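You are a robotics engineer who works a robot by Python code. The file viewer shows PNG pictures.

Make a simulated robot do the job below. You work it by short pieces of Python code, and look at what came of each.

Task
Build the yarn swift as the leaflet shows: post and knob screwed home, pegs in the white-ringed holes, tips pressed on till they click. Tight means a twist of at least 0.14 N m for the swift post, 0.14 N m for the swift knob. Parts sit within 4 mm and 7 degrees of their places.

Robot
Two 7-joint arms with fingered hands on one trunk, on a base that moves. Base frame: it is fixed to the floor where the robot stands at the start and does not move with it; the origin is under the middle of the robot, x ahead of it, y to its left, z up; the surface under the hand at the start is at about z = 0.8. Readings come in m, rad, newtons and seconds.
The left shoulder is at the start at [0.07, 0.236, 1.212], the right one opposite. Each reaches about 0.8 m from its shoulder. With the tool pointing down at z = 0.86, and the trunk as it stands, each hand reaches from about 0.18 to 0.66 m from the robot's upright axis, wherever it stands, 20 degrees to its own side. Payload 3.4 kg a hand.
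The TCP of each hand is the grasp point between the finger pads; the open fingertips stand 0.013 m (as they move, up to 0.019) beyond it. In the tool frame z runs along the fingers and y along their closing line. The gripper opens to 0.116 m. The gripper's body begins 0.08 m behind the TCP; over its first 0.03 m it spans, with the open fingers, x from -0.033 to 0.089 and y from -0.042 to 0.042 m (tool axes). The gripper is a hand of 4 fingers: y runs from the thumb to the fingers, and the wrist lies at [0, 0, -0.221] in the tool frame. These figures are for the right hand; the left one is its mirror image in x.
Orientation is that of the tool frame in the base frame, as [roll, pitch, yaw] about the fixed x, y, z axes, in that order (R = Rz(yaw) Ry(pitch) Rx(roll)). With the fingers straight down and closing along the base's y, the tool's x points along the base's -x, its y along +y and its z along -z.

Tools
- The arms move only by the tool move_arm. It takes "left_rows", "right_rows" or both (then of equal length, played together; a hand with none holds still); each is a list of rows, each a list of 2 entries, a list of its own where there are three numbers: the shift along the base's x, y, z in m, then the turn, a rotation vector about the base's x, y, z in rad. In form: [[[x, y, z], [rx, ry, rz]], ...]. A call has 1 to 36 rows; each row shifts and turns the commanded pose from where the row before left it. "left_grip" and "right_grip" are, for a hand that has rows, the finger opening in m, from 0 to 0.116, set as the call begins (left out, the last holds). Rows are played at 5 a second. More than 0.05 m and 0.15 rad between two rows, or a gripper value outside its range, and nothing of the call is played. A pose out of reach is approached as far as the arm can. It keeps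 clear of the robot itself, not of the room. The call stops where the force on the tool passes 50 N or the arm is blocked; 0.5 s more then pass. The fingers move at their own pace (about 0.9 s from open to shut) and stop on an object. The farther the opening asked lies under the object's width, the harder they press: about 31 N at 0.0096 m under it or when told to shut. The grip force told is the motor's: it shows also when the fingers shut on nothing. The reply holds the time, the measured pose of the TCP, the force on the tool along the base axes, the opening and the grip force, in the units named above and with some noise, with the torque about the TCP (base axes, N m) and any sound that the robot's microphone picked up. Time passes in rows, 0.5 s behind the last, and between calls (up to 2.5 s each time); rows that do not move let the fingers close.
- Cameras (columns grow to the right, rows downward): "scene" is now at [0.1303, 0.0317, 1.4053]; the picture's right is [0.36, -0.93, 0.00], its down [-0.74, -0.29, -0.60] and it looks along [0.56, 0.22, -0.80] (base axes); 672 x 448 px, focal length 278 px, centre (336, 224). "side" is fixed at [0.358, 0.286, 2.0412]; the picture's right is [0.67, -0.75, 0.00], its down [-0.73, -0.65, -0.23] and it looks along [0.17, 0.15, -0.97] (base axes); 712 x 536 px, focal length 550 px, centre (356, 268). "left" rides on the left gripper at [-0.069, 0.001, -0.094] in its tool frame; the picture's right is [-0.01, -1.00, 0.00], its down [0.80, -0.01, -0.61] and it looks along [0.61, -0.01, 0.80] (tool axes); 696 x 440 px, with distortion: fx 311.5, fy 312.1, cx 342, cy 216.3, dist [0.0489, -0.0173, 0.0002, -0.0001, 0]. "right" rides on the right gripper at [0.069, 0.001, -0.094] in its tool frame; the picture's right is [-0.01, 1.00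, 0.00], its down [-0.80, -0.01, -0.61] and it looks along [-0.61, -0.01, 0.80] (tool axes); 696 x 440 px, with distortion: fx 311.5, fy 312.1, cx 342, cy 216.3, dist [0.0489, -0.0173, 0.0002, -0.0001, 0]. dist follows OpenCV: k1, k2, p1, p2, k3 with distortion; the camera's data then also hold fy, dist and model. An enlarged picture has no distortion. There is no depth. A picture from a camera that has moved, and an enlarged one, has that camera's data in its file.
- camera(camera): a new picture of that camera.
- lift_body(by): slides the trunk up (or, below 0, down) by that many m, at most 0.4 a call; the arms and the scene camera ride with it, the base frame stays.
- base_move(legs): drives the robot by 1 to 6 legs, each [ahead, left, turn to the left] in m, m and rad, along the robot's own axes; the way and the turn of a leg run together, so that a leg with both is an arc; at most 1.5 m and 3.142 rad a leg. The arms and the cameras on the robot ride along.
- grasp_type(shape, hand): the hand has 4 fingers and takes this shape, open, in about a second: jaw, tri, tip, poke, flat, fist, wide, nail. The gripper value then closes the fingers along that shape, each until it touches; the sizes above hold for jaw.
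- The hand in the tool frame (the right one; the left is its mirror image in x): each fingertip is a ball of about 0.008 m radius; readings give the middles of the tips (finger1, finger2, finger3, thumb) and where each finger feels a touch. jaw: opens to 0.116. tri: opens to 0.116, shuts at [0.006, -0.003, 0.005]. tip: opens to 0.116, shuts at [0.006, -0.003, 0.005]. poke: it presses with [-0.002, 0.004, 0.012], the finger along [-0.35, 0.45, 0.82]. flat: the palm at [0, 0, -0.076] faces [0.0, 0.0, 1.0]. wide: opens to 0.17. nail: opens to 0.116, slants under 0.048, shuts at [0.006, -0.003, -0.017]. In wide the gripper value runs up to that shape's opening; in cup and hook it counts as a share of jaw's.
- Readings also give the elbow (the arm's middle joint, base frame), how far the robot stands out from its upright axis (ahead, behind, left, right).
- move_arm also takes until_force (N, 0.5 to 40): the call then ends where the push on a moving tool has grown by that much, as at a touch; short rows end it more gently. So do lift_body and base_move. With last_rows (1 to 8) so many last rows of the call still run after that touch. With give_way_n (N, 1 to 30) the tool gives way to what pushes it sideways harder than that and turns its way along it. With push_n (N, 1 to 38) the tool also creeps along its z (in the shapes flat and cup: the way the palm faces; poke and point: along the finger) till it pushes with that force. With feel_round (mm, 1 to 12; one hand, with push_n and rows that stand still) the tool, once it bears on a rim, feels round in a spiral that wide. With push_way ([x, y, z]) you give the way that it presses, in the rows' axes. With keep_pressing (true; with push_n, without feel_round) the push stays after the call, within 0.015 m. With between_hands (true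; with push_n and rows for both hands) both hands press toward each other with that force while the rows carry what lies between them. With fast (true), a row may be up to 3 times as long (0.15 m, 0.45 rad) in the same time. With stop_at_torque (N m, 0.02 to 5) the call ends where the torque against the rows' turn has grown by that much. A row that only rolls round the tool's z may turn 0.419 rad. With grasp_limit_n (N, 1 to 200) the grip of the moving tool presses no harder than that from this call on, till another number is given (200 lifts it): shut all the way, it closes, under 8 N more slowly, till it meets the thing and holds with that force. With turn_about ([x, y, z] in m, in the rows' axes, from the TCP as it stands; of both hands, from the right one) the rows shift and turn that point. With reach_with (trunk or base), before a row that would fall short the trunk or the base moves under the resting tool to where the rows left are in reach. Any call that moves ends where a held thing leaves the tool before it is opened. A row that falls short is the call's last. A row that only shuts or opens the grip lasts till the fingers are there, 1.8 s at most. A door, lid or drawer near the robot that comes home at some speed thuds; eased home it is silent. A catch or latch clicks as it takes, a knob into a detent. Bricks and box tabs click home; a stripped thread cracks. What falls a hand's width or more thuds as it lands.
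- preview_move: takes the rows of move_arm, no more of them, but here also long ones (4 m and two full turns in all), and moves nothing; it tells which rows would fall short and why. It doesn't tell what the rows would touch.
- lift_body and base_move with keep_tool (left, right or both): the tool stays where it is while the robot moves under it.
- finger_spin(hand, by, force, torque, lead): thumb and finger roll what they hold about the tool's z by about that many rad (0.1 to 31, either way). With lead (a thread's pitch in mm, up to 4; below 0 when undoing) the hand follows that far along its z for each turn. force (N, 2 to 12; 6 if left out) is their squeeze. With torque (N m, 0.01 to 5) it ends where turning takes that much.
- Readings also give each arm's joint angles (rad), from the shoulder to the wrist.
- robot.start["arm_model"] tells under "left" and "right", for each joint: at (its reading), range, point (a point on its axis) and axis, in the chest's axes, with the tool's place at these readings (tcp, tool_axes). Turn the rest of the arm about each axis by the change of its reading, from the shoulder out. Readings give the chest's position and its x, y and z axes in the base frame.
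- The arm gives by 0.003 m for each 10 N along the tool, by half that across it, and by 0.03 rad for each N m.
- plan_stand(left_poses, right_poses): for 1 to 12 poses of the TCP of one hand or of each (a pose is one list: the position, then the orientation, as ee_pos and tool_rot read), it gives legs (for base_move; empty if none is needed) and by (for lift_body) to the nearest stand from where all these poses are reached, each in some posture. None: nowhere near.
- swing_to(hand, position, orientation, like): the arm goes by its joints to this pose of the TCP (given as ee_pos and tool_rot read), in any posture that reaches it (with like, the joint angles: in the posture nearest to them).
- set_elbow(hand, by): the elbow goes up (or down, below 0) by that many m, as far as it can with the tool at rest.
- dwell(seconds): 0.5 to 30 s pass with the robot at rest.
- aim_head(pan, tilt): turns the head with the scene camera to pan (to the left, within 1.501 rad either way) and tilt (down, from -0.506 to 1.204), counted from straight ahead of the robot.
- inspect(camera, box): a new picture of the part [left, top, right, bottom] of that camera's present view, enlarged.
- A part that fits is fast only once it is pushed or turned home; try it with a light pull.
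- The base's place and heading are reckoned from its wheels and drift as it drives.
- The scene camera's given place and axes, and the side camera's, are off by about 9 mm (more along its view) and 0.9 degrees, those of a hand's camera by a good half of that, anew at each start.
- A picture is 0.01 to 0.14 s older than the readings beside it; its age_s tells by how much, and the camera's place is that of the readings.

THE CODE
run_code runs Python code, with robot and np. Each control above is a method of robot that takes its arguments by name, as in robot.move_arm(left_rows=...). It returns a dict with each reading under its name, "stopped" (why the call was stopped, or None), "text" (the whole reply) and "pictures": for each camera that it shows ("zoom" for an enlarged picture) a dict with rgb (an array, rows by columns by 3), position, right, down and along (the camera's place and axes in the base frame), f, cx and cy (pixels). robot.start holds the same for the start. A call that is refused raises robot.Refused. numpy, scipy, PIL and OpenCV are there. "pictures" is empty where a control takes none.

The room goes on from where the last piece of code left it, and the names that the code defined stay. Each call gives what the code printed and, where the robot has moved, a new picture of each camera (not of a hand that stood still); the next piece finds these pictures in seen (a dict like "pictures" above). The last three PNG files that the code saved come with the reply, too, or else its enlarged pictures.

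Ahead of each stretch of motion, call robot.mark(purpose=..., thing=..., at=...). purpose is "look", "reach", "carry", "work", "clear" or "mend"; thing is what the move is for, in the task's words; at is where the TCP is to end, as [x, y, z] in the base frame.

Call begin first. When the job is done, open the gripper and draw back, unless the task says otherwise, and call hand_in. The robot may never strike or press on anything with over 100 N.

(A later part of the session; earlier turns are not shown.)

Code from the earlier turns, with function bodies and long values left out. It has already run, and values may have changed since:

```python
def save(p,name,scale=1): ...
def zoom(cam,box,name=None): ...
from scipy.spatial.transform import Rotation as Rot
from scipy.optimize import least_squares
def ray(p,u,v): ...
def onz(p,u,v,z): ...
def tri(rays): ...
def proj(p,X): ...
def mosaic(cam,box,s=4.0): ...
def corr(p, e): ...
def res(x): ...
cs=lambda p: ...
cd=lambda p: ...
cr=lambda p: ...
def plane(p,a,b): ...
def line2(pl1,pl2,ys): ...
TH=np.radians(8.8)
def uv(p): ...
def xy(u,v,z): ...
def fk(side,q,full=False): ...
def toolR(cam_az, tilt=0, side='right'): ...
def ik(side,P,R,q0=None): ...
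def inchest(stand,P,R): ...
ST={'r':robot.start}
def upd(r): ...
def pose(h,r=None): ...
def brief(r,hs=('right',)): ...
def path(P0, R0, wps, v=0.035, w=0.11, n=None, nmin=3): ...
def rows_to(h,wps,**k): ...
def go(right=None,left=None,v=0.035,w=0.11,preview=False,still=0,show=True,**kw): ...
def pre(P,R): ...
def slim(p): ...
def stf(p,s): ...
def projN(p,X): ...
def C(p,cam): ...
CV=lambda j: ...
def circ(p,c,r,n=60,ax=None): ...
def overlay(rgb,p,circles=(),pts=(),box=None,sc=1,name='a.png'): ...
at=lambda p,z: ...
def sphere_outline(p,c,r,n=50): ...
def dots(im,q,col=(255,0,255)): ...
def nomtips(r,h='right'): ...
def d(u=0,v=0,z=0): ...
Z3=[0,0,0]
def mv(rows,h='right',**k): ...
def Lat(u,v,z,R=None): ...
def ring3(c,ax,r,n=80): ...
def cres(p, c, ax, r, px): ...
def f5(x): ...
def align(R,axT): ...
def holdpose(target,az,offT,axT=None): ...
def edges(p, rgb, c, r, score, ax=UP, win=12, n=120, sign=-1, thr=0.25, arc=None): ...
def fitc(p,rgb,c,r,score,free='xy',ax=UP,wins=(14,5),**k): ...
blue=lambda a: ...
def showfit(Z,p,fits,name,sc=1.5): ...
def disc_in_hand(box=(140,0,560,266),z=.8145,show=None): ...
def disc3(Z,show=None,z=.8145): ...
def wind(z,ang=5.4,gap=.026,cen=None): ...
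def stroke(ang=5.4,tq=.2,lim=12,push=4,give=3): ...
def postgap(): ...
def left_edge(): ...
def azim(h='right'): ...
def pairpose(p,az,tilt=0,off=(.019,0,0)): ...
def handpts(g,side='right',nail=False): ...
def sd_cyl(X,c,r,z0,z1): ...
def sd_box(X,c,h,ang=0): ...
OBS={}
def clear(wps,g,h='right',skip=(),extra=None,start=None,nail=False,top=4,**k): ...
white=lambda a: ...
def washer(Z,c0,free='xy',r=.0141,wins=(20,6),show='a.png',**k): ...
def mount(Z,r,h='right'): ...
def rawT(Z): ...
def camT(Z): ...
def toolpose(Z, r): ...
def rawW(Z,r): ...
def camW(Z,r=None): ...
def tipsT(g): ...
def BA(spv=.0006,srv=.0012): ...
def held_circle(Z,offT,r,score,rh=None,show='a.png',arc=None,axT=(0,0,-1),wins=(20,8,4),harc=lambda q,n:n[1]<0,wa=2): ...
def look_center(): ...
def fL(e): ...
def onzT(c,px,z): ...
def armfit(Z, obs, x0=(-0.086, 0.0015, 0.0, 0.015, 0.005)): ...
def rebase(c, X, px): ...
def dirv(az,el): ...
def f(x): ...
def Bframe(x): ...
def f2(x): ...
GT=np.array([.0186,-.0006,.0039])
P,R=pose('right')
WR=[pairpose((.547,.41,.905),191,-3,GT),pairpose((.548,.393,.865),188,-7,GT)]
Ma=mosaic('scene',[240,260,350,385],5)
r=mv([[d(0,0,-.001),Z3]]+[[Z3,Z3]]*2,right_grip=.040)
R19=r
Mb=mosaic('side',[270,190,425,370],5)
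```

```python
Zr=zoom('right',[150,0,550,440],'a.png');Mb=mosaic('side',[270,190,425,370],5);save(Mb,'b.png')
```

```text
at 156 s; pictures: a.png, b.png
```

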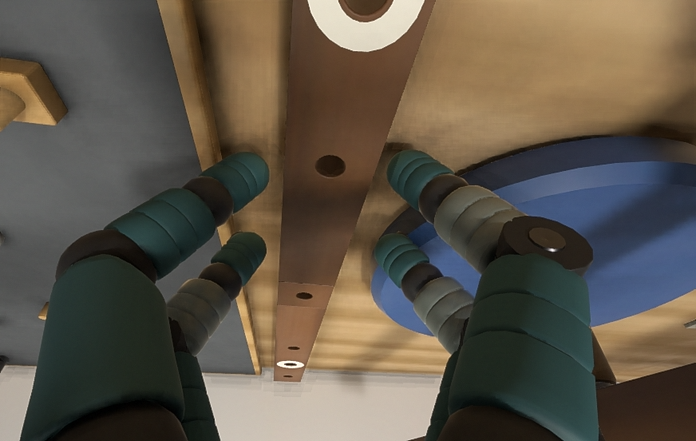

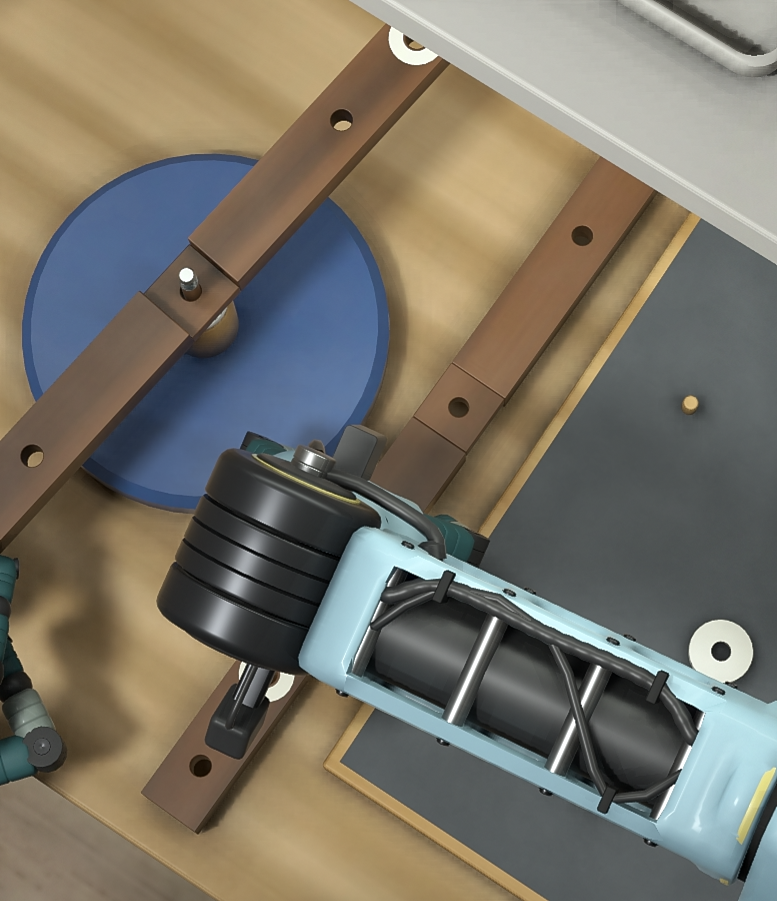

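```python
cD=C(Mb,'side');b1,b4,b5=[uv(onz(cD,*p,.819)) for p in((201,765),(458.5,407.5),(582.5,235.5))];print(b1,b4,b5)
o,e=armfit(Zr,[(.1,(330,166)),(0,(304,295.5)),(-.1,(293.5,348)),(-.15,(290,364.5))],x0=(-.08,-.02,.02,.24,.15))
P,R=toolpose(Zr,R19);oW,eW=uv(P+R@o),uv(R@e);azB=np.degrees(np.arctan2(eW[1],eW[0]));print(oW,eW,azB)
g=oW+.105*eW;zt=oW[2]+.1*eW[2];print(g,zt)
OBS['A']=('b',np.array([.608,.5097,.879]),np.array([.015,.22,.0095]),82.3)
OBS['B']=('b',np.array([oW[0],oW[1],.81]),np.array([.015,.22,.009]),azB-90)
# the tray and what is on it have shifted
def shift_tray(du,dv):
    for n,o_ in list(OBS.items()):
        if n[0] in'PGTqtsW' and n not in('shelf',) or n.startswith(('cup','pinG','bar','knob')):
            OBS[n]=(o_[0],np.array(o_[1])+np.array([du,dv,0])[:len(o_[1])],*o_[2:])
shift_tray(.041,.041);print(OBS['tray'],OBS['shelf'],OBS['P1'])
_clear=clear
def clear(wps,g,h='right',skip=(),extra=None,start=None,nail=False,top=4,need=None,**k):
    P,R=start or pose(h);rows=path(P,R,wps,**k);A,nm=handpts(g,h,nail)
    if extra is not None:A=np.r_[A,extra];nm=nm+['held']*len(extra)
    Rz=Rot.from_euler('z',TH).as_matrix();best={}
    for i,(dp,dw) in enumerate(rows):
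        for f in range(3):
            P=P+np.array(dp)/3;R=Rot.from_rotvec(np.array(dw)/3).as_matrix()@R
            X=(P+A[:,:3]@R.T)@Rz
            for n,o in OBS.items():
                if n in skip:continue
                dd=(sd_cyl(X,*o[1:]) if o[0]=='c' else sd_box(X,*o[1:]))-A[:,3];j=dd.argmin()
                if n not in best or dd[j]<best[n][0]:best[n]=(dd[j],nm[j],i+1)
    L=sorted(best.items(),key=lambda t:t[1][0])
    print(len(rows),'rows;',[(n,round(float(b[0])*1000),b[1],b[2]) for n,b in L[:top]])
    if L[0][1][0]<(0.002 if need is None else need): raise RuntimeError('path not clear: '+L[0][0])
WR=[(xy(g[0]+.008,g[1]+.001,.826),toolR(azB+3,-7)),(xy(g[0],g[1],zt-.0005),toolR(azB))]
clear(WR,.0415,v=.012,w=.07,top=6,need=-.003)
```

```text
[0.4401 0.398  0.819 ] [0.6392 0.3902 0.819 ] [0.7393 0.3862 0.819 ]
arm in tool [-0.0723 -0.0178  0.0256  0.244   0.1927] [ 0.   0.  -0.  -0.1 -0.1  0.2  0.1 -0.1]
[0.6399 0.3903 0.8165] [-0.9992  0.0394 -0.0066] 177.7402954967557
[0.5349 0.3944 0.8158] 0.8158354900127816
('b', array([0.678, 0.093, 0.7  ]), array([0.21 , 0.26 , 0.106]), 0) ('b', array([0.83, 0.2 , 1.33]), array([0.2  , 2.   , 0.052]), 0) ('c', array([0.6976, 0.1235, 0.9407]), 0.0075, 0.8, 0.94)
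7 rows; [('disc', -2, 'tip', 1), ('B', 0, 'tip', 1), ('bench', 2, 'tip', 7), ('tray', 5, 'tip', 7), ('Lhand', 14, 'cam', 7), ('q1', 28, 'knuckle', 7)]
at 156 s; pictures: none, as the robot has not moved
```

```python
r=go(right=WR,v=.012,w=.07)
Z=zoom('right',[200,0,470,440],'b.png')
r=mv([[Z3,Z3]]*4,right_grip=0.0,grasp_limit_n=31);print(r['right_fingertips'])
r=mv([[d(0,0,.006),Z3],[d(0,-.001,.012),Z3],[d(0,-.001,.014),Z3]])
Z20=zoom('right',[200,0,470,440],'a.png')
```

```text
t 157.8 stopped: None
right uv [0.5366 0.3922 0.8129] z_ax [-0.0009  0.0036 -1.    ] x_ax [-0.9992  0.04    0.001 ] F [0.8, 0.0, 0.3] M [-0.02, -0.03, -0.02] gap 0.0415 gf 0.1 
   q [0.988, 0.503, -1.447, 1.728, 1.044, -1.485, 0.04] elbow [0.511  0.0906 1.074 ]
  > left_touch: [[-0.0103, 0.0326, -0.033], [0.0097, 0.0385, -0.067], -, [-0.0017, 0.0071, 0.0056]]
  > right_touch: [-, -, [-0.0203, -0.0313, 0.0146], -]
  > right joints allow a turn about the tool's z of: [3.665, -3.142]
t 159.6 stopped: None
right uv [0.5367 0.3924 0.8125] z_ax [-0.0009  0.0036 -1.    ] x_ax [-0.9992  0.04    0.001 ] F [0.3, -0.2, -0.1] M [-0.01, -0.04, -0.03] gap 0.0271 gf 31.5 
   q [0.986, 0.503, -1.447, 1.728, 1.044, -1.484, 0.038] elbow [0.511  0.0906 1.074 ]
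  > left_mean force: [0.03, -0.3, 0.42]
  > left_touch: [[-0.0111, 0.0329, -0.0321], [0.01, 0.038, -0.0668], -, [-0.0008, 0.0068, 0.0069]]
  > right_mean force: [0.1, -0.24, 0.51]
  > right_touch: [[0.0193, 0.0151, 0.0037], [-0.0189, 0.0149, 0.0037], [-0.0182, -0.015, 0.0034], [0.0186, -0.0145, 0.0031]]
  > right joints allow a turn about the tool's z of: [3.665, -3.142]
[[0.0193, 0.0189, 0.0042], [-0.0196, 0.02, 0.0044], [-0.0186, -0.0178, 0.0035], [0.0174, -0.0197, 0.0037]]
t 160.8 stopped: None
right uv [0.5354 0.391  0.8465] z_ax [-0.0058  0.0048 -1.    ] x_ax [-0.9991  0.041   0.006 ] F [0.1, -0.4, -1.8] M [-0.1, 0.15, 0.01] gap 0.0274 gf 30.8 
   q [1.025, 0.524, -1.405, 1.794, 1.094, -1.553, 0.058] elbow [0.5153 0.0862 1.0872]
  > left_touch: [[-0.0104, 0.0331, -0.0323], [0.0095, 0.0374, -0.0657], -, [-0.0012, 0.0071, 0.0068]]
  > right_touch: [[0.0192, 0.0146, 0.0038], [-0.0182, 0.0146, 0.0046], [-0.0192, -0.0144, 0.0042], [0.0183, -0.015, 0.0031]]
  > right joints allow a turn about the tool's z of: [3.491, -3.142]
at 161 s; pictures: scene, right, side, b.png, a.png
```

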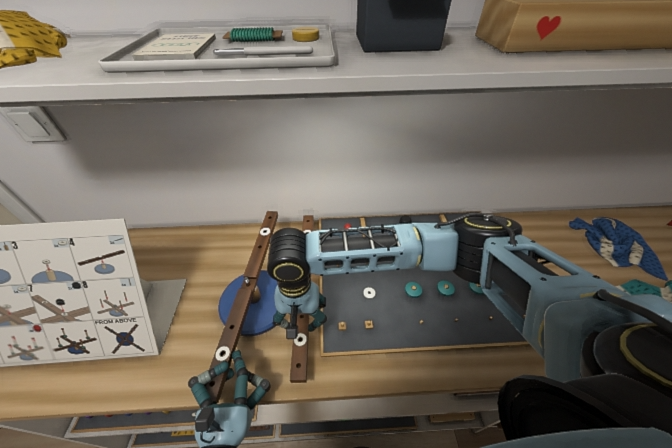

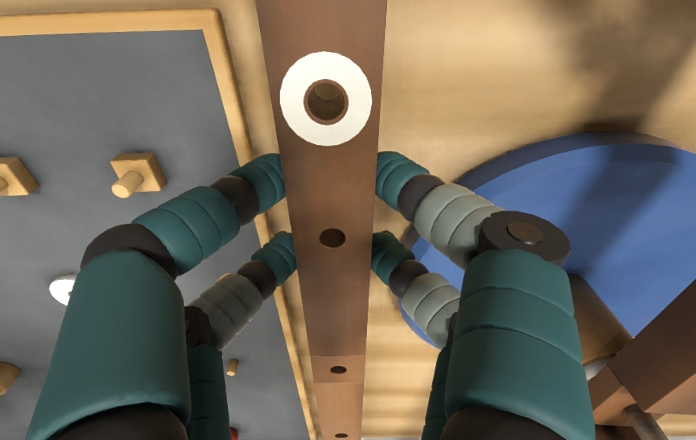

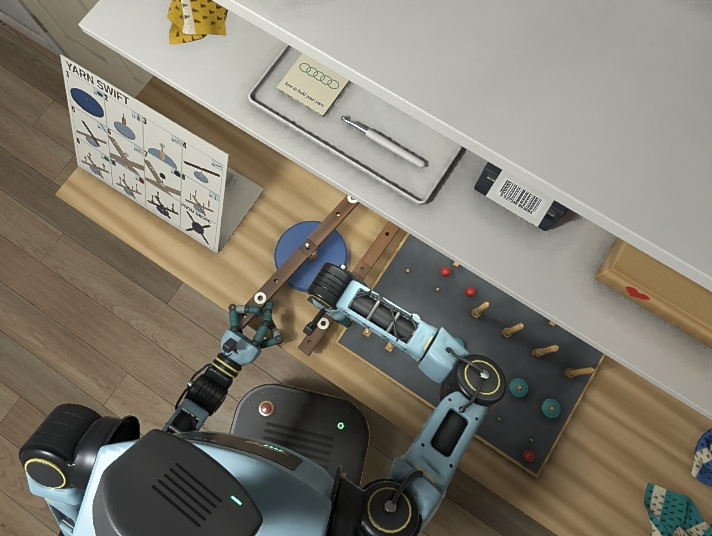

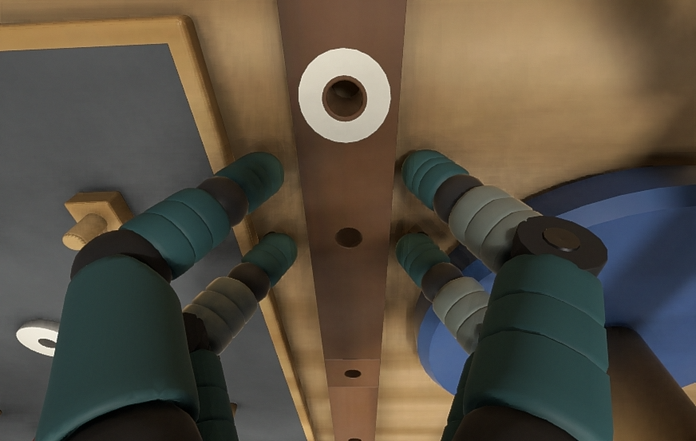

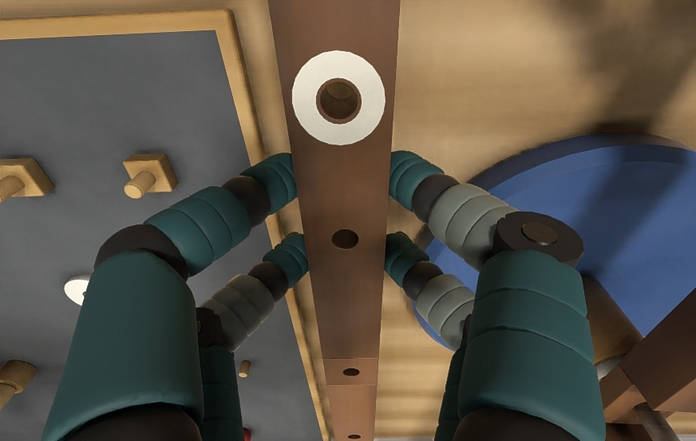

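```python
o,e=armfit(Z20,[(.15,(338.5,101)),(.1,(345,238.5)),(0,(351.5,372)),(-.1,(354,436.5))],x0=(-.1,0,0,0,0))
armP=np.array([[x,y,.008-e[2]*(-x)*-1*0+(-x)*abs(e[2]),.009] for x in np.arange(o[0]-.212,o[0]+.215,.012) for y in(-.006,.006)])
del OBS['B'];OBS['Lhand']=('b',np.array([.40,.51,.875]),np.array([.07,.078,.035]),0);OBS['Lcam']=('b',np.array([.355,.509,.94]),np.array([.025,.017,.035]),0)
P,R=pose('right');WR=[(xy(.535,.39,.95),toolR(179))]
clear(WR,.027,extra=armP,top=5)
r=go(right=WR,v=.03)
cW=xy(.608,.5097,0);PL,RLc=pose('left')
def Larc(ang,back,side=0):
    Rz=Rot.from_euler('z',np.radians(ang)).as_matrix();a=np.radians(172.3)
    return (cW+Rz@(PL-cW+back*xy(np.cos(a),np.sin(a),0)+side*xy(-np.sin(a),np.cos(a),0)),Rz@RLc)
WL=[Larc(-37*k,.05*k) for k in(.25,.5,.75,1)]
r=go(left=WL,v=.012,w=.05,preview=True)
print([uv(p) for p,_ in WL])
```

```text
arm in tool [-0.1035  0.0007 -0.0026  0.0106 -0.0058] [ 0.1 -0.1 -0.   0.2 -0.3 -0.2  0.2  0.1]
5 rows; [('Lhand', 22, 'held', 1), ('tray', 27, 'held', 1), ('disc', 27, 'held', 1), ('bench', 27, 'held', 1), ('wall', 40, 'held', 1)]
t 162.7 stopped: None
right uv [0.5356 0.3902 0.9486] z_ax [ 0.005   0.0015 -1.    ] x_ax [-0.9998  0.02   -0.005 ] F [0.4, 0.0, -0.6] M [-0.01, 0.16, 0.01] gap 0.0274 gf 31.2 
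   q [1.176, 0.538, -1.285, 1.92, 1.269, -1.751, 0.108] elbow [0.5355 0.0876 1.1222]
  > left_touch: [[-0.0114, 0.0328, -0.0314], [0.0101, 0.0377, -0.0665], -, [-0.0007, 0.0071, 0.0073]]
  > right_touch: [[0.0191, 0.015, 0.0039], [-0.0188, 0.015, 0.0043], [-0.0189, -0.0149, 0.0039], [0.0177, -0.0153, 0.0034]]
  > right joints allow a turn about the tool's z of: [2.967, -3.142]
15 every row is in reach
left fingertips at the last pose, as now bent (base frame): [[0.336, 0.72, 0.891], [0.335, 0.72, 0.853], [0.322, 0.698, 0.854], [0.353, 0.696, 0.872]]
[array([0.4435, 0.5386, 0.8713]), array([0.4391, 0.5702, 0.8713]), array([0.4408, 0.6038, 0.8713]), array([0.4492, 0.6383, 0.8713])]
at 163 s; pictures: scene, right, side
```

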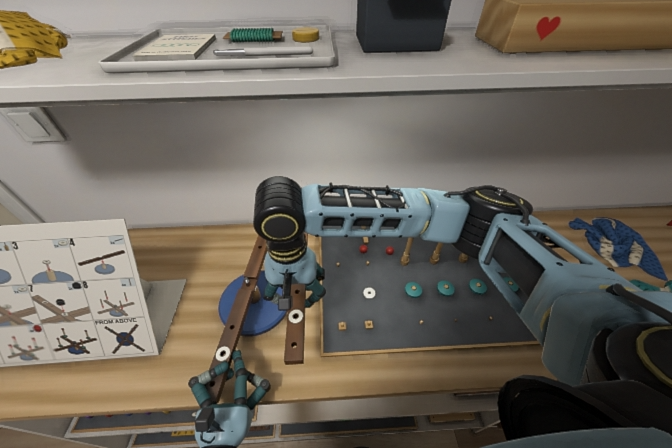

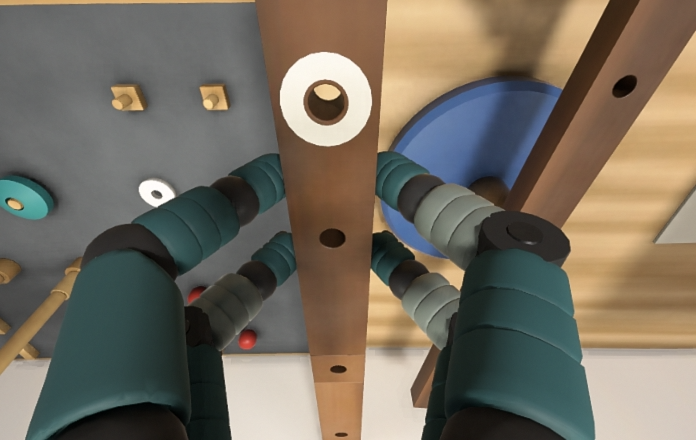

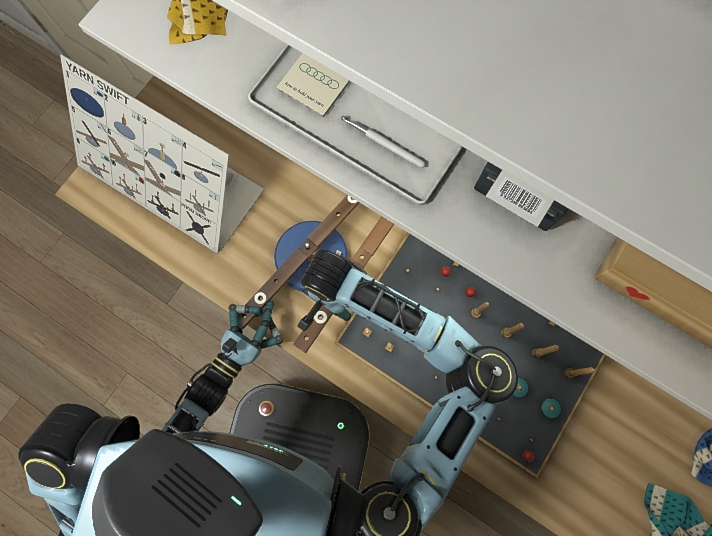

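```python
_hp=handpts
def handpts(g,side='right',nail=False):
    A,nm=_hp(g,side,nail)
    if side=='left' and ST['r']['left_shape']=='poke':
        p=[]
        for sx,sy in((1,1),(-1,1),(1,-1)):
            t=np.array([.019*sx,.0125*sy,-.021]);kn=np.array([.019*sx,.063*sy,-.036]);b=np.array([.019*sx,sy*.03,-.078])
            p+=[(*t,.008)]+[(*(t+(kn-t)*a),.0095) for a in(.35,.7)]+[(*kn,.012)]+[(*(kn+(b-kn)*a),.011) for a in(.35,.7)]
        t=np.array([-.001,0,.0065]);b=np.array([-.019,-.03,-.078]);p+=[(*(t+(b-t)*a),.008+.003*a) for a in np.linspace(0,1,7)]
        k=[i for i,n in enumerate(nm) if n not in('tip','finger','knuckle')]
        A=np.r_[A[k],np.array(p)];nm=[nm[i] for i in k]+['finger']*len(p)
    return A,nm
clear(WL,0,h='left',skip=('Lhand','Lcam','A'),v=.012,w=.05)
robot.mark(purpose="mend",thing="lower arm",at=WL[-1][0].round(3).tolist())
r=go(left=WL,v=.012,w=.05)
Mb=mosaic('side',[175,200,410,345],4.5);save(Mb,'b.png')
```

```text
15 rows; [('bench', 31, 'box', 15), ('leaf1', 35, 'finger', 15), ('leaf0', 37, 'finger', 15), ('leaf2', 44, 'finger', 15)]
t 166.4 stopped: None
left uv [0.4517 0.6391 0.8706] z_ax [ 0.802  -0.5958 -0.0432] x_ax [-0.0391  0.0198 -0.999 ] F [0.4, 0.2, -0.1] M [0.0, 0.0, 0.0] gap 0.0 gf 0.1 
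   q [-0.253, 0.995, -0.45, 1.703, -0.159, 0.733, 2.367] elbow [0.0179 0.7641 1.0506]
  > right_touch: [[0.0198, 0.0142, 0.0044], [-0.019, 0.0151, 0.0042], [-0.0188, -0.0151, 0.0041], [0.0179, -0.015, 0.0025]]
  > left joints allow a turn about the tool's z of: [5.934, -1.047]
at 166 s; pictures: scene, left, side, b.png
```

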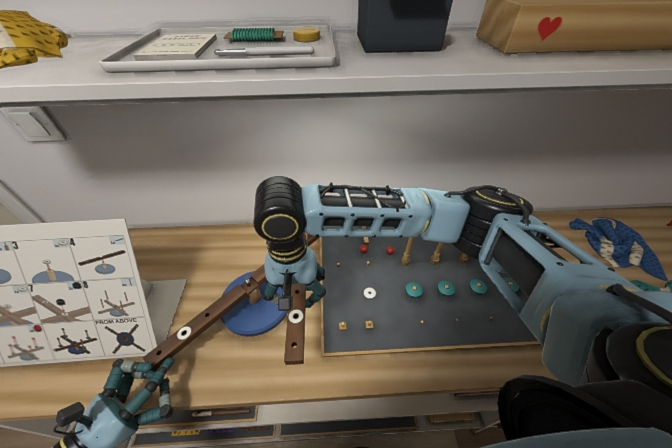

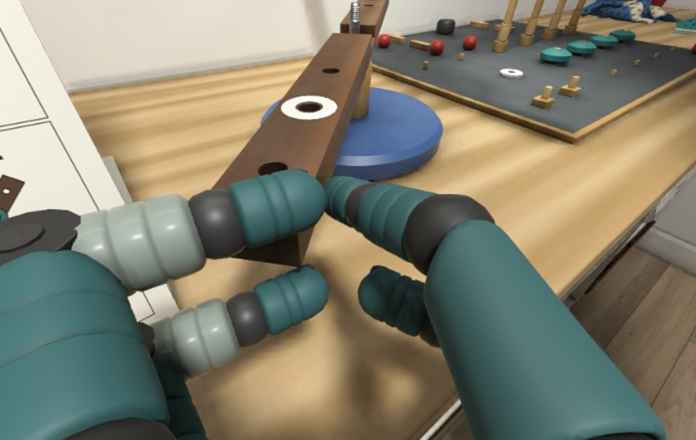

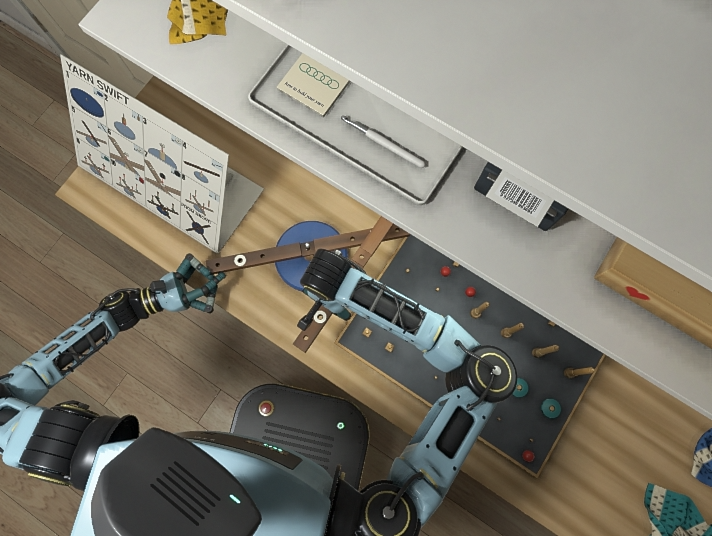

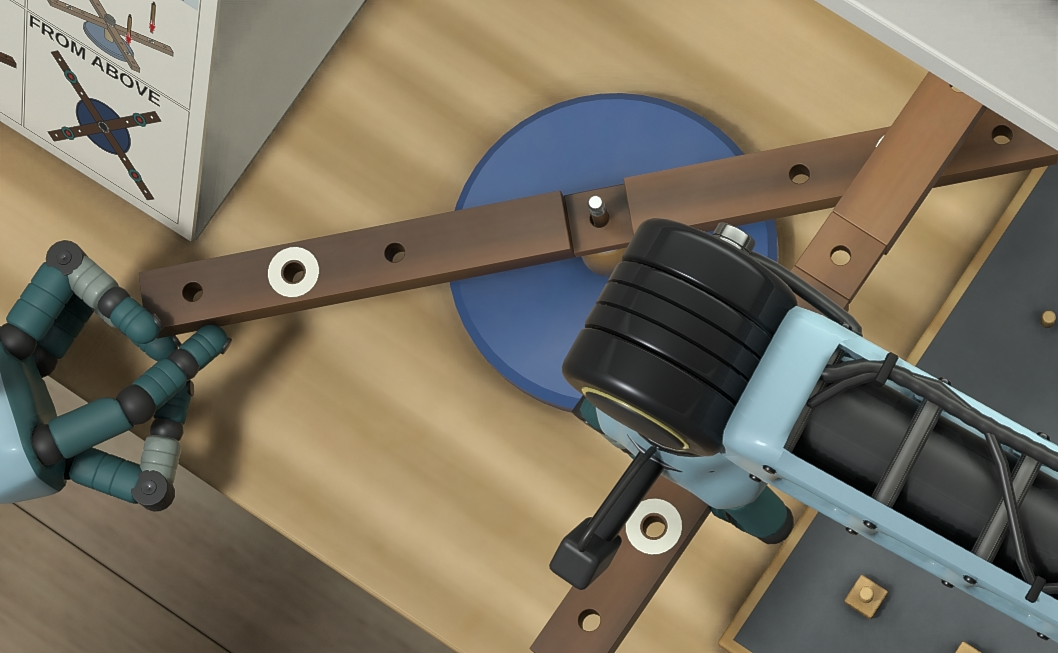

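```python
cD=C(Mb,'side');a1,a7=uv(onz(cD,192,291.5,.887)),uv(onz(cD,1001.5,134.5,.887));azA2=np.degrees(np.arctan2(*(a1-a7)[1::-1]));print(azA2,(a1+a7)/2)
OBS['A']=('b',np.array([.608,.5097,.879]),np.array([.015,.22,.0095]),azA2-90)
upT=np.array([e[2],0,-e[0]]);upT/=np.linalg.norm(upT);upT[0]-=.006;hT=o-upT*.018
AZ=azA2+90+np.degrees(e[1])
WR=[(xy(.533,.415,.95),toolR(203)),holdpose((.6083,.5095,.914),AZ,hT,upT)]
PL,RLc=pose('left');WL=[(PL+xy(-.024,.012,0),RLc),(xy(.405,.595,.875),toolR(-22,88,'left')),(xy(.44,.509,.877),toolR(0,88,'left'))]
OBS['Lhand']=('b',np.array([.385,.51,.875]),np.array([.07,.078,.035]),0);OBS['Lcam']=('b',np.array([.34,.509,.94]),np.array([.025,.017,.035]),0)
clear(WR,.027,extra=armP,top=5,v=.025,w=.07);clear(WL,0,h='left',skip=('Lhand','Lcam'),v=.025,w=.07,need=-.002)
robot.mark(purpose="carry",thing="upper arm",at=holdpose((.6083,.5095,.869),AZ,hT,upT)[0].round(3).tolist())
r=go(right=WR,left=WL,v=.025,w=.07,preview=True);assert 'every row is in reach' in r['text']
r=go(right=WR,left=WL,v=.025,w=.07);R21=r
Mr21=mosaic('right',[60,0,640,440],2.2);save(Mr21,'a.png');Mb=mosaic('side',[190,160,410,350],5);save(Mb,'b.png');Ma=mosaic('scene',[135,195,340,375],5);save(Ma,'c.png')
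```

```text
134.16048844169418 [0.6082 0.5095 0.887 ]
14 rows; [('pin', 4, 'held', 14), ('A', 23, 'held', 14), ('Lhand', 37, 'held', 14), ('post', 39, 'held', 14), ('wall', 40, 'held', 1)]
13 rows; [('A', -2, 'finger', 1), ('bench', 30, 'box', 1), ('leaf1', 35, 'finger', 1), ('leaf0', 36, 'finger', 1)]
14 every row is in reach
left fingertips at the last pose, as now bent (base frame): [[0.334, 0.578, 0.898], [0.333, 0.578, 0.86], [0.336, 0.552, 0.86], [0.362, 0.569, 0.879]]
right fingertips at the last pose, as now bent (base frame): [[0.435, 0.51, 0.924], [0.457, 0.541, 0.924], [0.488, 0.517, 0.924], [0.467, 0.487, 0.925]]
t 170.5 stopped: None
right uv [0.5357 0.4354 0.9272] z_ax [ 0.0104  0.0108 -0.9999] x_ax [-0.7213 -0.6925 -0.015 ] F [-0.4, 0.0, -1.0] M [-0.13, 0.07, 0.0] gap 0.0271 gf 30.4 
   q [1.22, 0.389, -1.381, 1.752, 1.248, -1.67, -0.667] elbow [0.5372 0.1283 1.1285]
left uv [0.4376 0.5087 0.8778] z_ax [ 0.9992  0.0026 -0.0388] x_ax [-0.0388  0.0015 -0.9992] F [0.1, 0.2, -0.6] M [0.03, -0.01, 0.0] gap 0.0 gf 0.0 
   q [-0.817, 0.094, -0.33, 2.066, -0.194, 0.269, 1.578] elbow [-0.067   0.5128  1.0065]
  > right_touch: [[0.0195, 0.0151, 0.004], [-0.0186, 0.0146, 0.0037], [-0.0191, -0.0149, 0.004], [0.0175, -0.015, 0.0034]]
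  > left joints allow a turn about the tool's z of: [1.571, -2.618]
  > right joints allow a turn about the tool's z of: [3.84, -2.269]
at 171 s; pictures: scene, right, left, side, a.png, b.png, c.png
```

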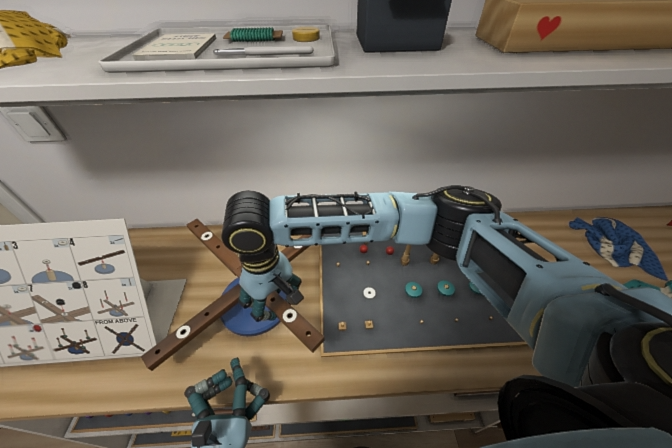

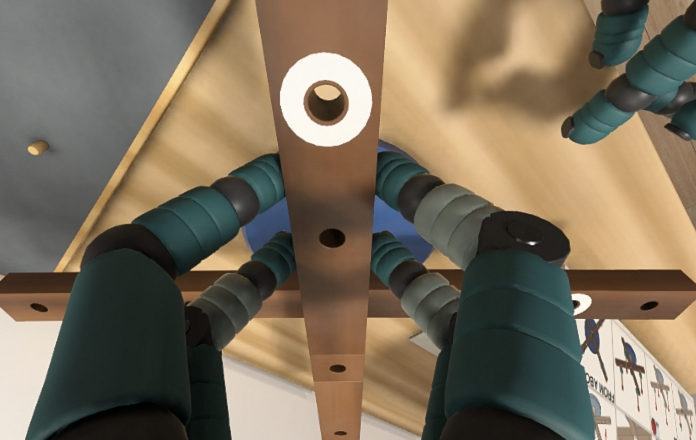

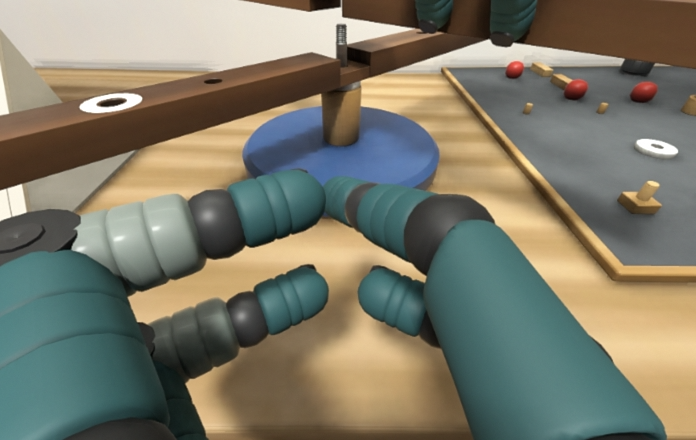

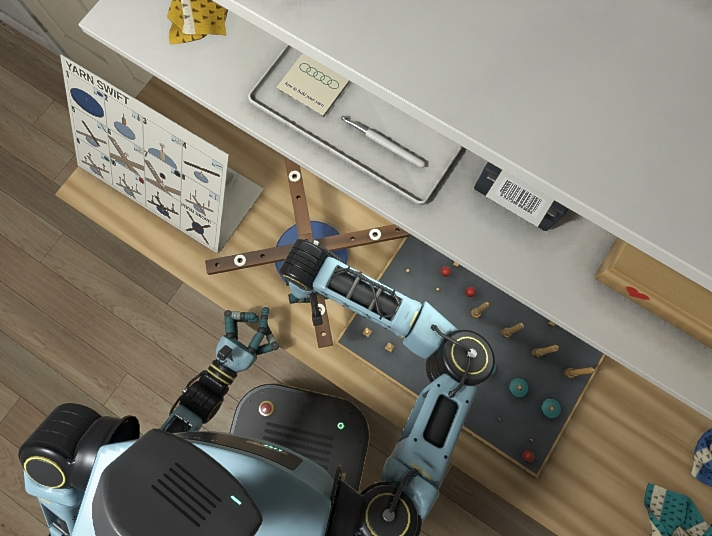

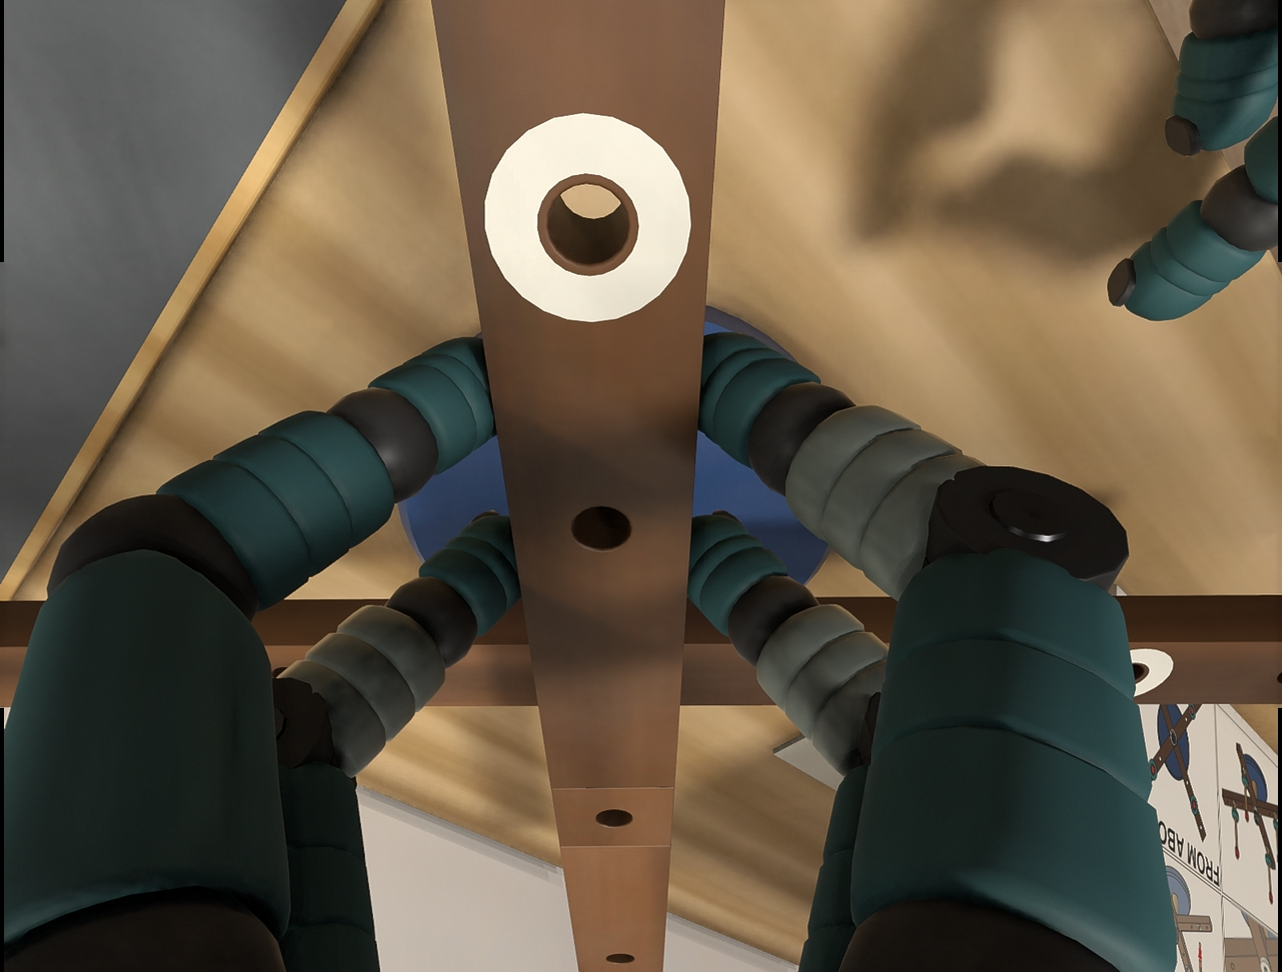

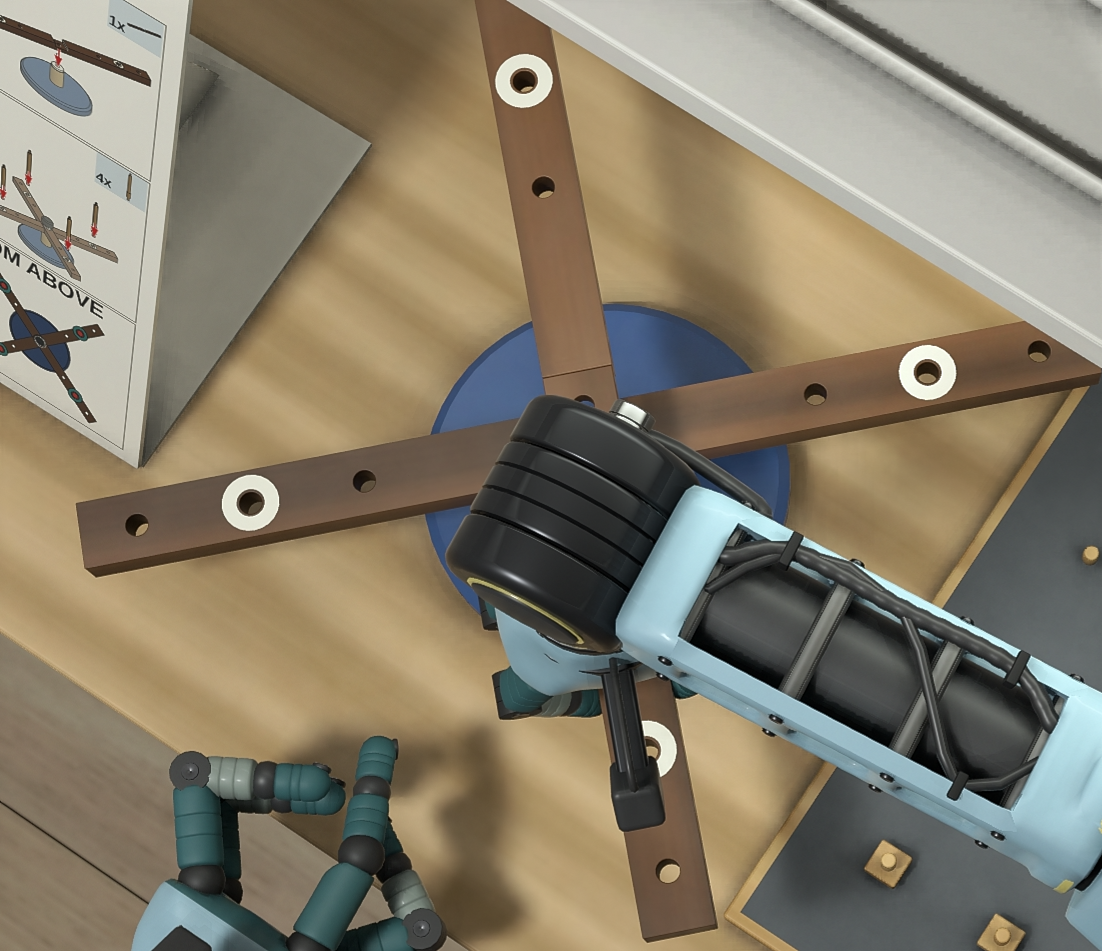

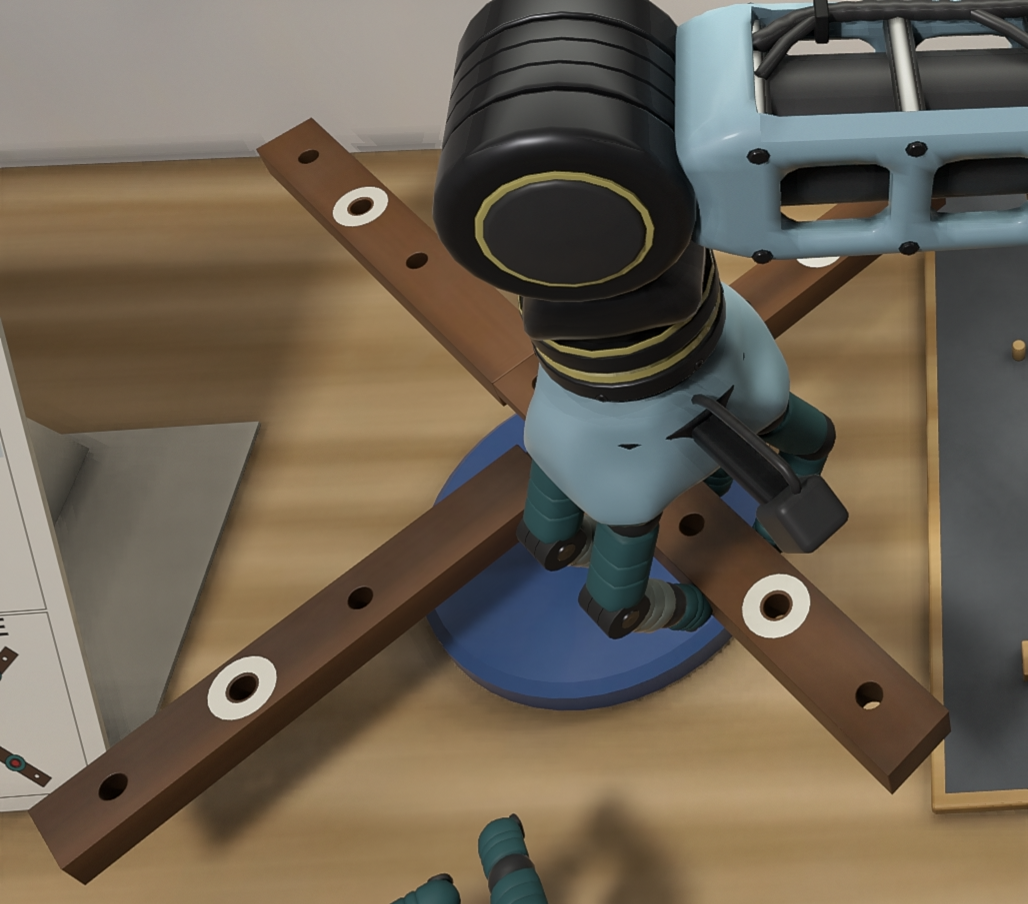

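```python
cD,cS=C(Mb,'side'),C(Ma,'scene')
oa=[('D',.2,(136.5,524.5)),('D',.15,(250.5,502.5)),('D',.1,(364.5,480.5)),('D',-.1,(815.5,393.5)),('D',-.15,(927.5,372)),('D',-.2,(1039,350.5)),('S',.2,(113,787)),('S',.15,(242.5,688)),('S',.1,(360.5,598))]
ob=[('D',.2,(668.5,871)),('D',-.1,(543.5,187)),('D',-.15,(524,81)),('S',.2,(869.5,695.5)),('S',.15,(776.5,605.5)),('S',.1,(692,524)),('S',-.1,(417,260.5)),('S',-.15,(360.5,206)),('S',-.2,(308.5,156.5))]
def f(x):
    cs_=corr(cS,np.r_[0,0,0,x[10:13]]);out=[x[10:13]/.002,(x[2:3]-.887)/.0005]
    for O,y in((oa,x[:5]),(ob,x[5:10])):
        for c,s_,px in O:out.append((projN(cD if c=='D' else cs_,np.array([xy(*y[:3])+s_*x[13]*dirv(y[3],y[4])]))[0]-px)/.6)
    return np.concatenate(out)
s=least_squares(f,[.608,.51,.887,np.radians(134),0,.608,.51,.93,np.radians(224),0,0,0,0,1],x_scale=.001);x=s.x
print('A',x[:3],np.degrees(x[3:5]),'B',x[5:8],np.degrees(x[8:10]),x[10:],np.abs(s.fun).max())
o,e=armfit(Mr21,[(.15,(588,224.5)),(.1,(601.5,527.5)),(0,(614.5,817.5)),(-.1,(620.5,958))],x0=(-.1,0,0,0,0))
Za=zoom('right',[0,260,140,348],'a.png');Zb=zoom('right',[556,260,696,348],'b.png');Zl=zoom('left',[280,0,420,88],'c.png')
```

```text
A [0.608  0.5097 0.887 ] [134.1643   0.1959] B [0.61   0.5096 0.93  ] [224.0804   0.2678] [-0.0001 -0.0001  0.0003  1.0027] 0.9384164054635373
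arm in tool [-0.1035  0.0004 -0.0018  0.0201 -0.0033] [ 0.   0.  -0.  -0.  -0.1  0.   0.1 -0. ]
at 171 s; pictures: a.png, b.png, c.png
```

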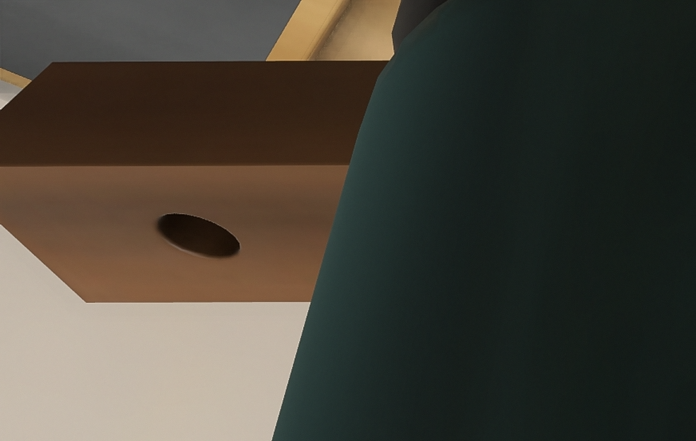

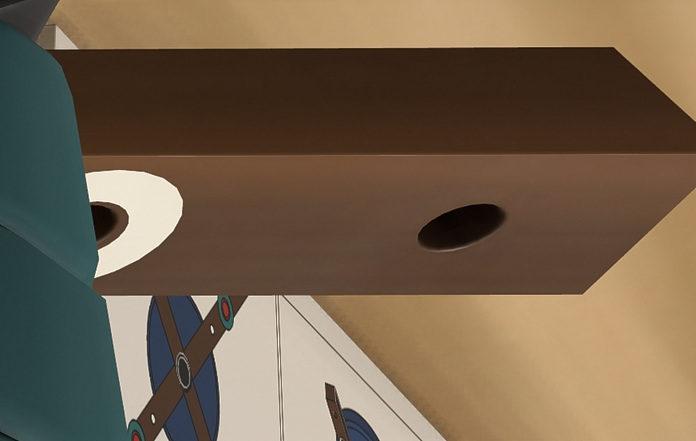

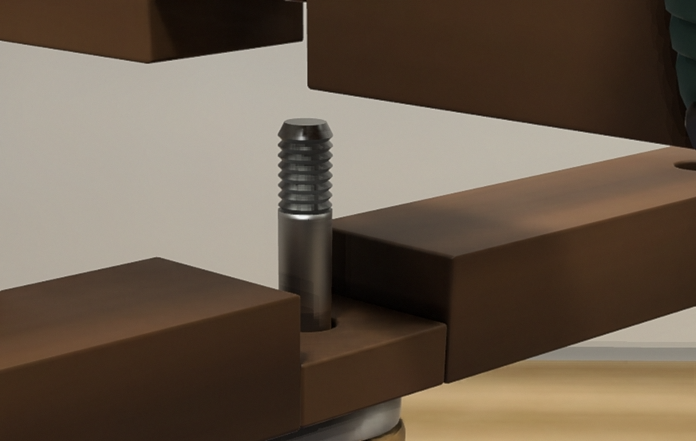

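```python
r=mv([[d(-.0017,.0001,-.005),Z3]]+[[d(0,0,-.005),Z3]]*9,until_force=3.5)
Zl=zoom('left',[260,0,440,115],'a.png')
```

```text
t 173.3 stopped: stopped in row 10 (right hand): the force on the tool changed by as much as was asked; the commanded pose now lies on the row's line, as far along as the tool got
right uv [0.5322 0.4371 0.8836] z_ax [ 0.0155  0.0156 -0.9998] x_ax [-0.7219 -0.6917 -0.022 ] F [0.3, 0.2, 0.2] M [0.06, -0.02, -0.02] gap 0.0273 gf 31.1 
   q [1.164, 0.389, -1.454, 1.721, 1.176, -1.573, -0.674] elbow [0.5277 0.1276 1.1113]
  > right_touch: [[0.0181, 0.0157, 0.0038], [-0.0191, 0.0154, 0.0043], [-0.0191, -0.0151, 0.0038], [0.0179, -0.0144, 0.0029]]
  > right joints allow a turn about the tool's z of: [4.014, -2.269]
  > stopped in row 10 (right hand): the force on the tool changed by as much as was asked; the commanded pose now lies on the row's line, as far along as the tool got
at 173 s; pictures: scene, right, side, a.png
```

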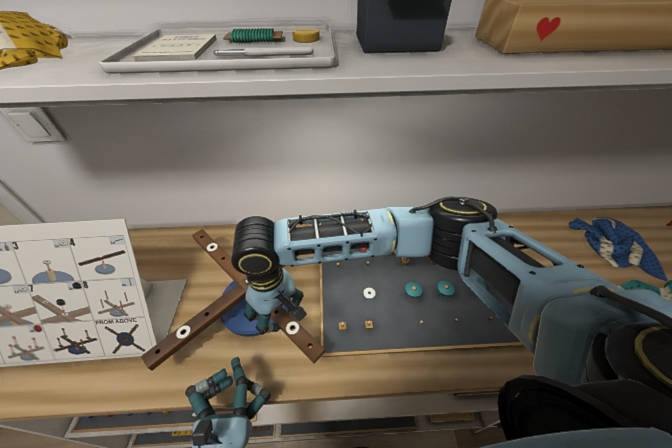

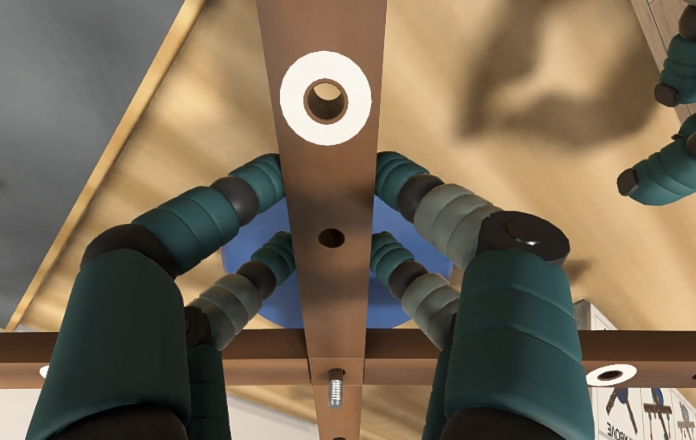

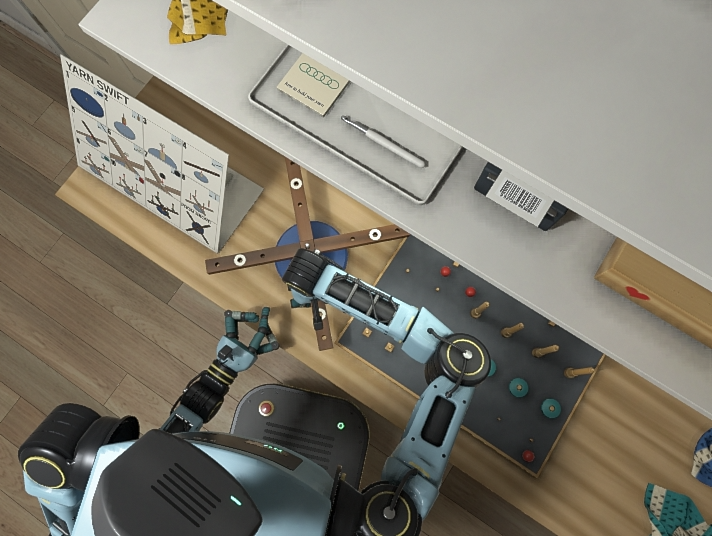

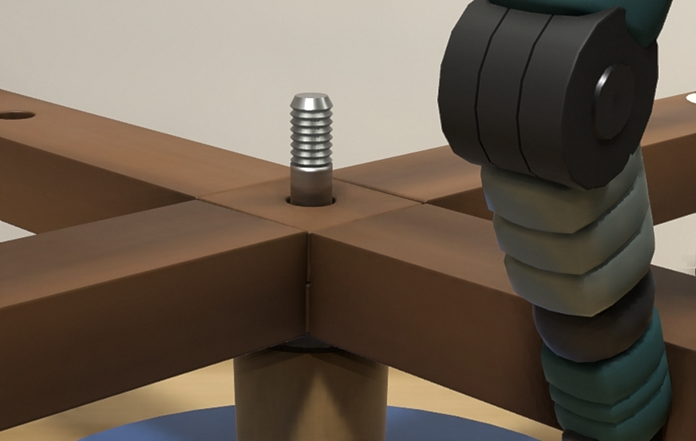

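```python
OBS['B']=('b',np.array([.608,.5097,.879]),np.array([.015,.22,.0095]),134.1)
robot.mark(purpose="clear",thing="upper arm",at=xy(.532,.43,.925).round(3).tolist())
r=mv([[Z3,Z3]]*2,right_grip=.046)
P,R=pose('right');u0=uv(P);g2=np.array([.6068,.0431])
WR=[(xy(u0[0]+.001,u0[1],.921),R),(xy(.56,.27,.92),toolR(180)),(xy(g2[0]-.003,g2[1]+.01,.862),toolR(135))]
clear(WR,.046,v=.04,w=.135,top=5);clear([(xy(*g2,.823),toolR(135))],.046,start=WR[-1],top=6)
robot.mark(purpose="mend",thing="tray",at=xy(g2[0]-.041,g2[1]-.041,.823).round(3).tolist())
r=go(right=WR,v=.04,w=.135);R22=r
Z22=zoom('right',[220,70,460,260],'a.png');Zl=zoom('left',[260,0,440,115],'b.png');Zs=zoom('scene',[380,255,490,325],'c.png')
```

```text
t 174.8 stopped: None
right uv [0.5335 0.437  0.8828] z_ax [ 0.0112  0.0129 -0.9999] x_ax [-0.7227 -0.691  -0.017 ] F [-0.2, 1.6, -0.3] M [-0.02, 0.0, -0.03] gap 0.0464 gf 0.1 
   q [1.164, 0.387, -1.454, 1.716, 1.178, -1.573, -0.677] elbow [0.5277 0.1276 1.1113]
  > left_mean force: [0.08, 0.11, -0.2]
  > right_mean force: [0.3, 0.13, 0.47]
  > right joints allow a turn about the tool's z of: [4.014, -2.269]
15 rows; [('B', 7, 'tip', 1), ('Lhand', 17, 'knuckle', 1), ('pinG2', 29, 'tip', 14), ('G2', 30, 'tip', 15), ('pinG1', 30, 'tip', 14)]
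4 rows; [('tray', 4, 'tip', 4), ('G2', 7, 'tip', 4), ('bench', 10, 'tip', 4), ('G1', 14, 'finger', 4), ('G3', 14, 'finger', 4), ('pinG2', 21, 'tip', 3)]
t 179.1 stopped: None
right uv [0.6044 0.0533 0.8625] z_ax [-0.0061  0.001  -1.    ] x_ax [-0.7108  0.7034  0.005 ] F [-0.3, -0.7, 0.1] M [0.0, 0.0, 0.01] gap 0.0463 gf 0.1 
   q [0.841, 1.574, -1.255, 2.004, 1.395, -1.199, 0.024] elbow [ 0.3924 -0.1331  1.1999]
  > right joints allow a turn about the tool's z of: [2.967, -2.967]
at 179 s; pictures: scene, right, side, a.png, b.png, c.png
```

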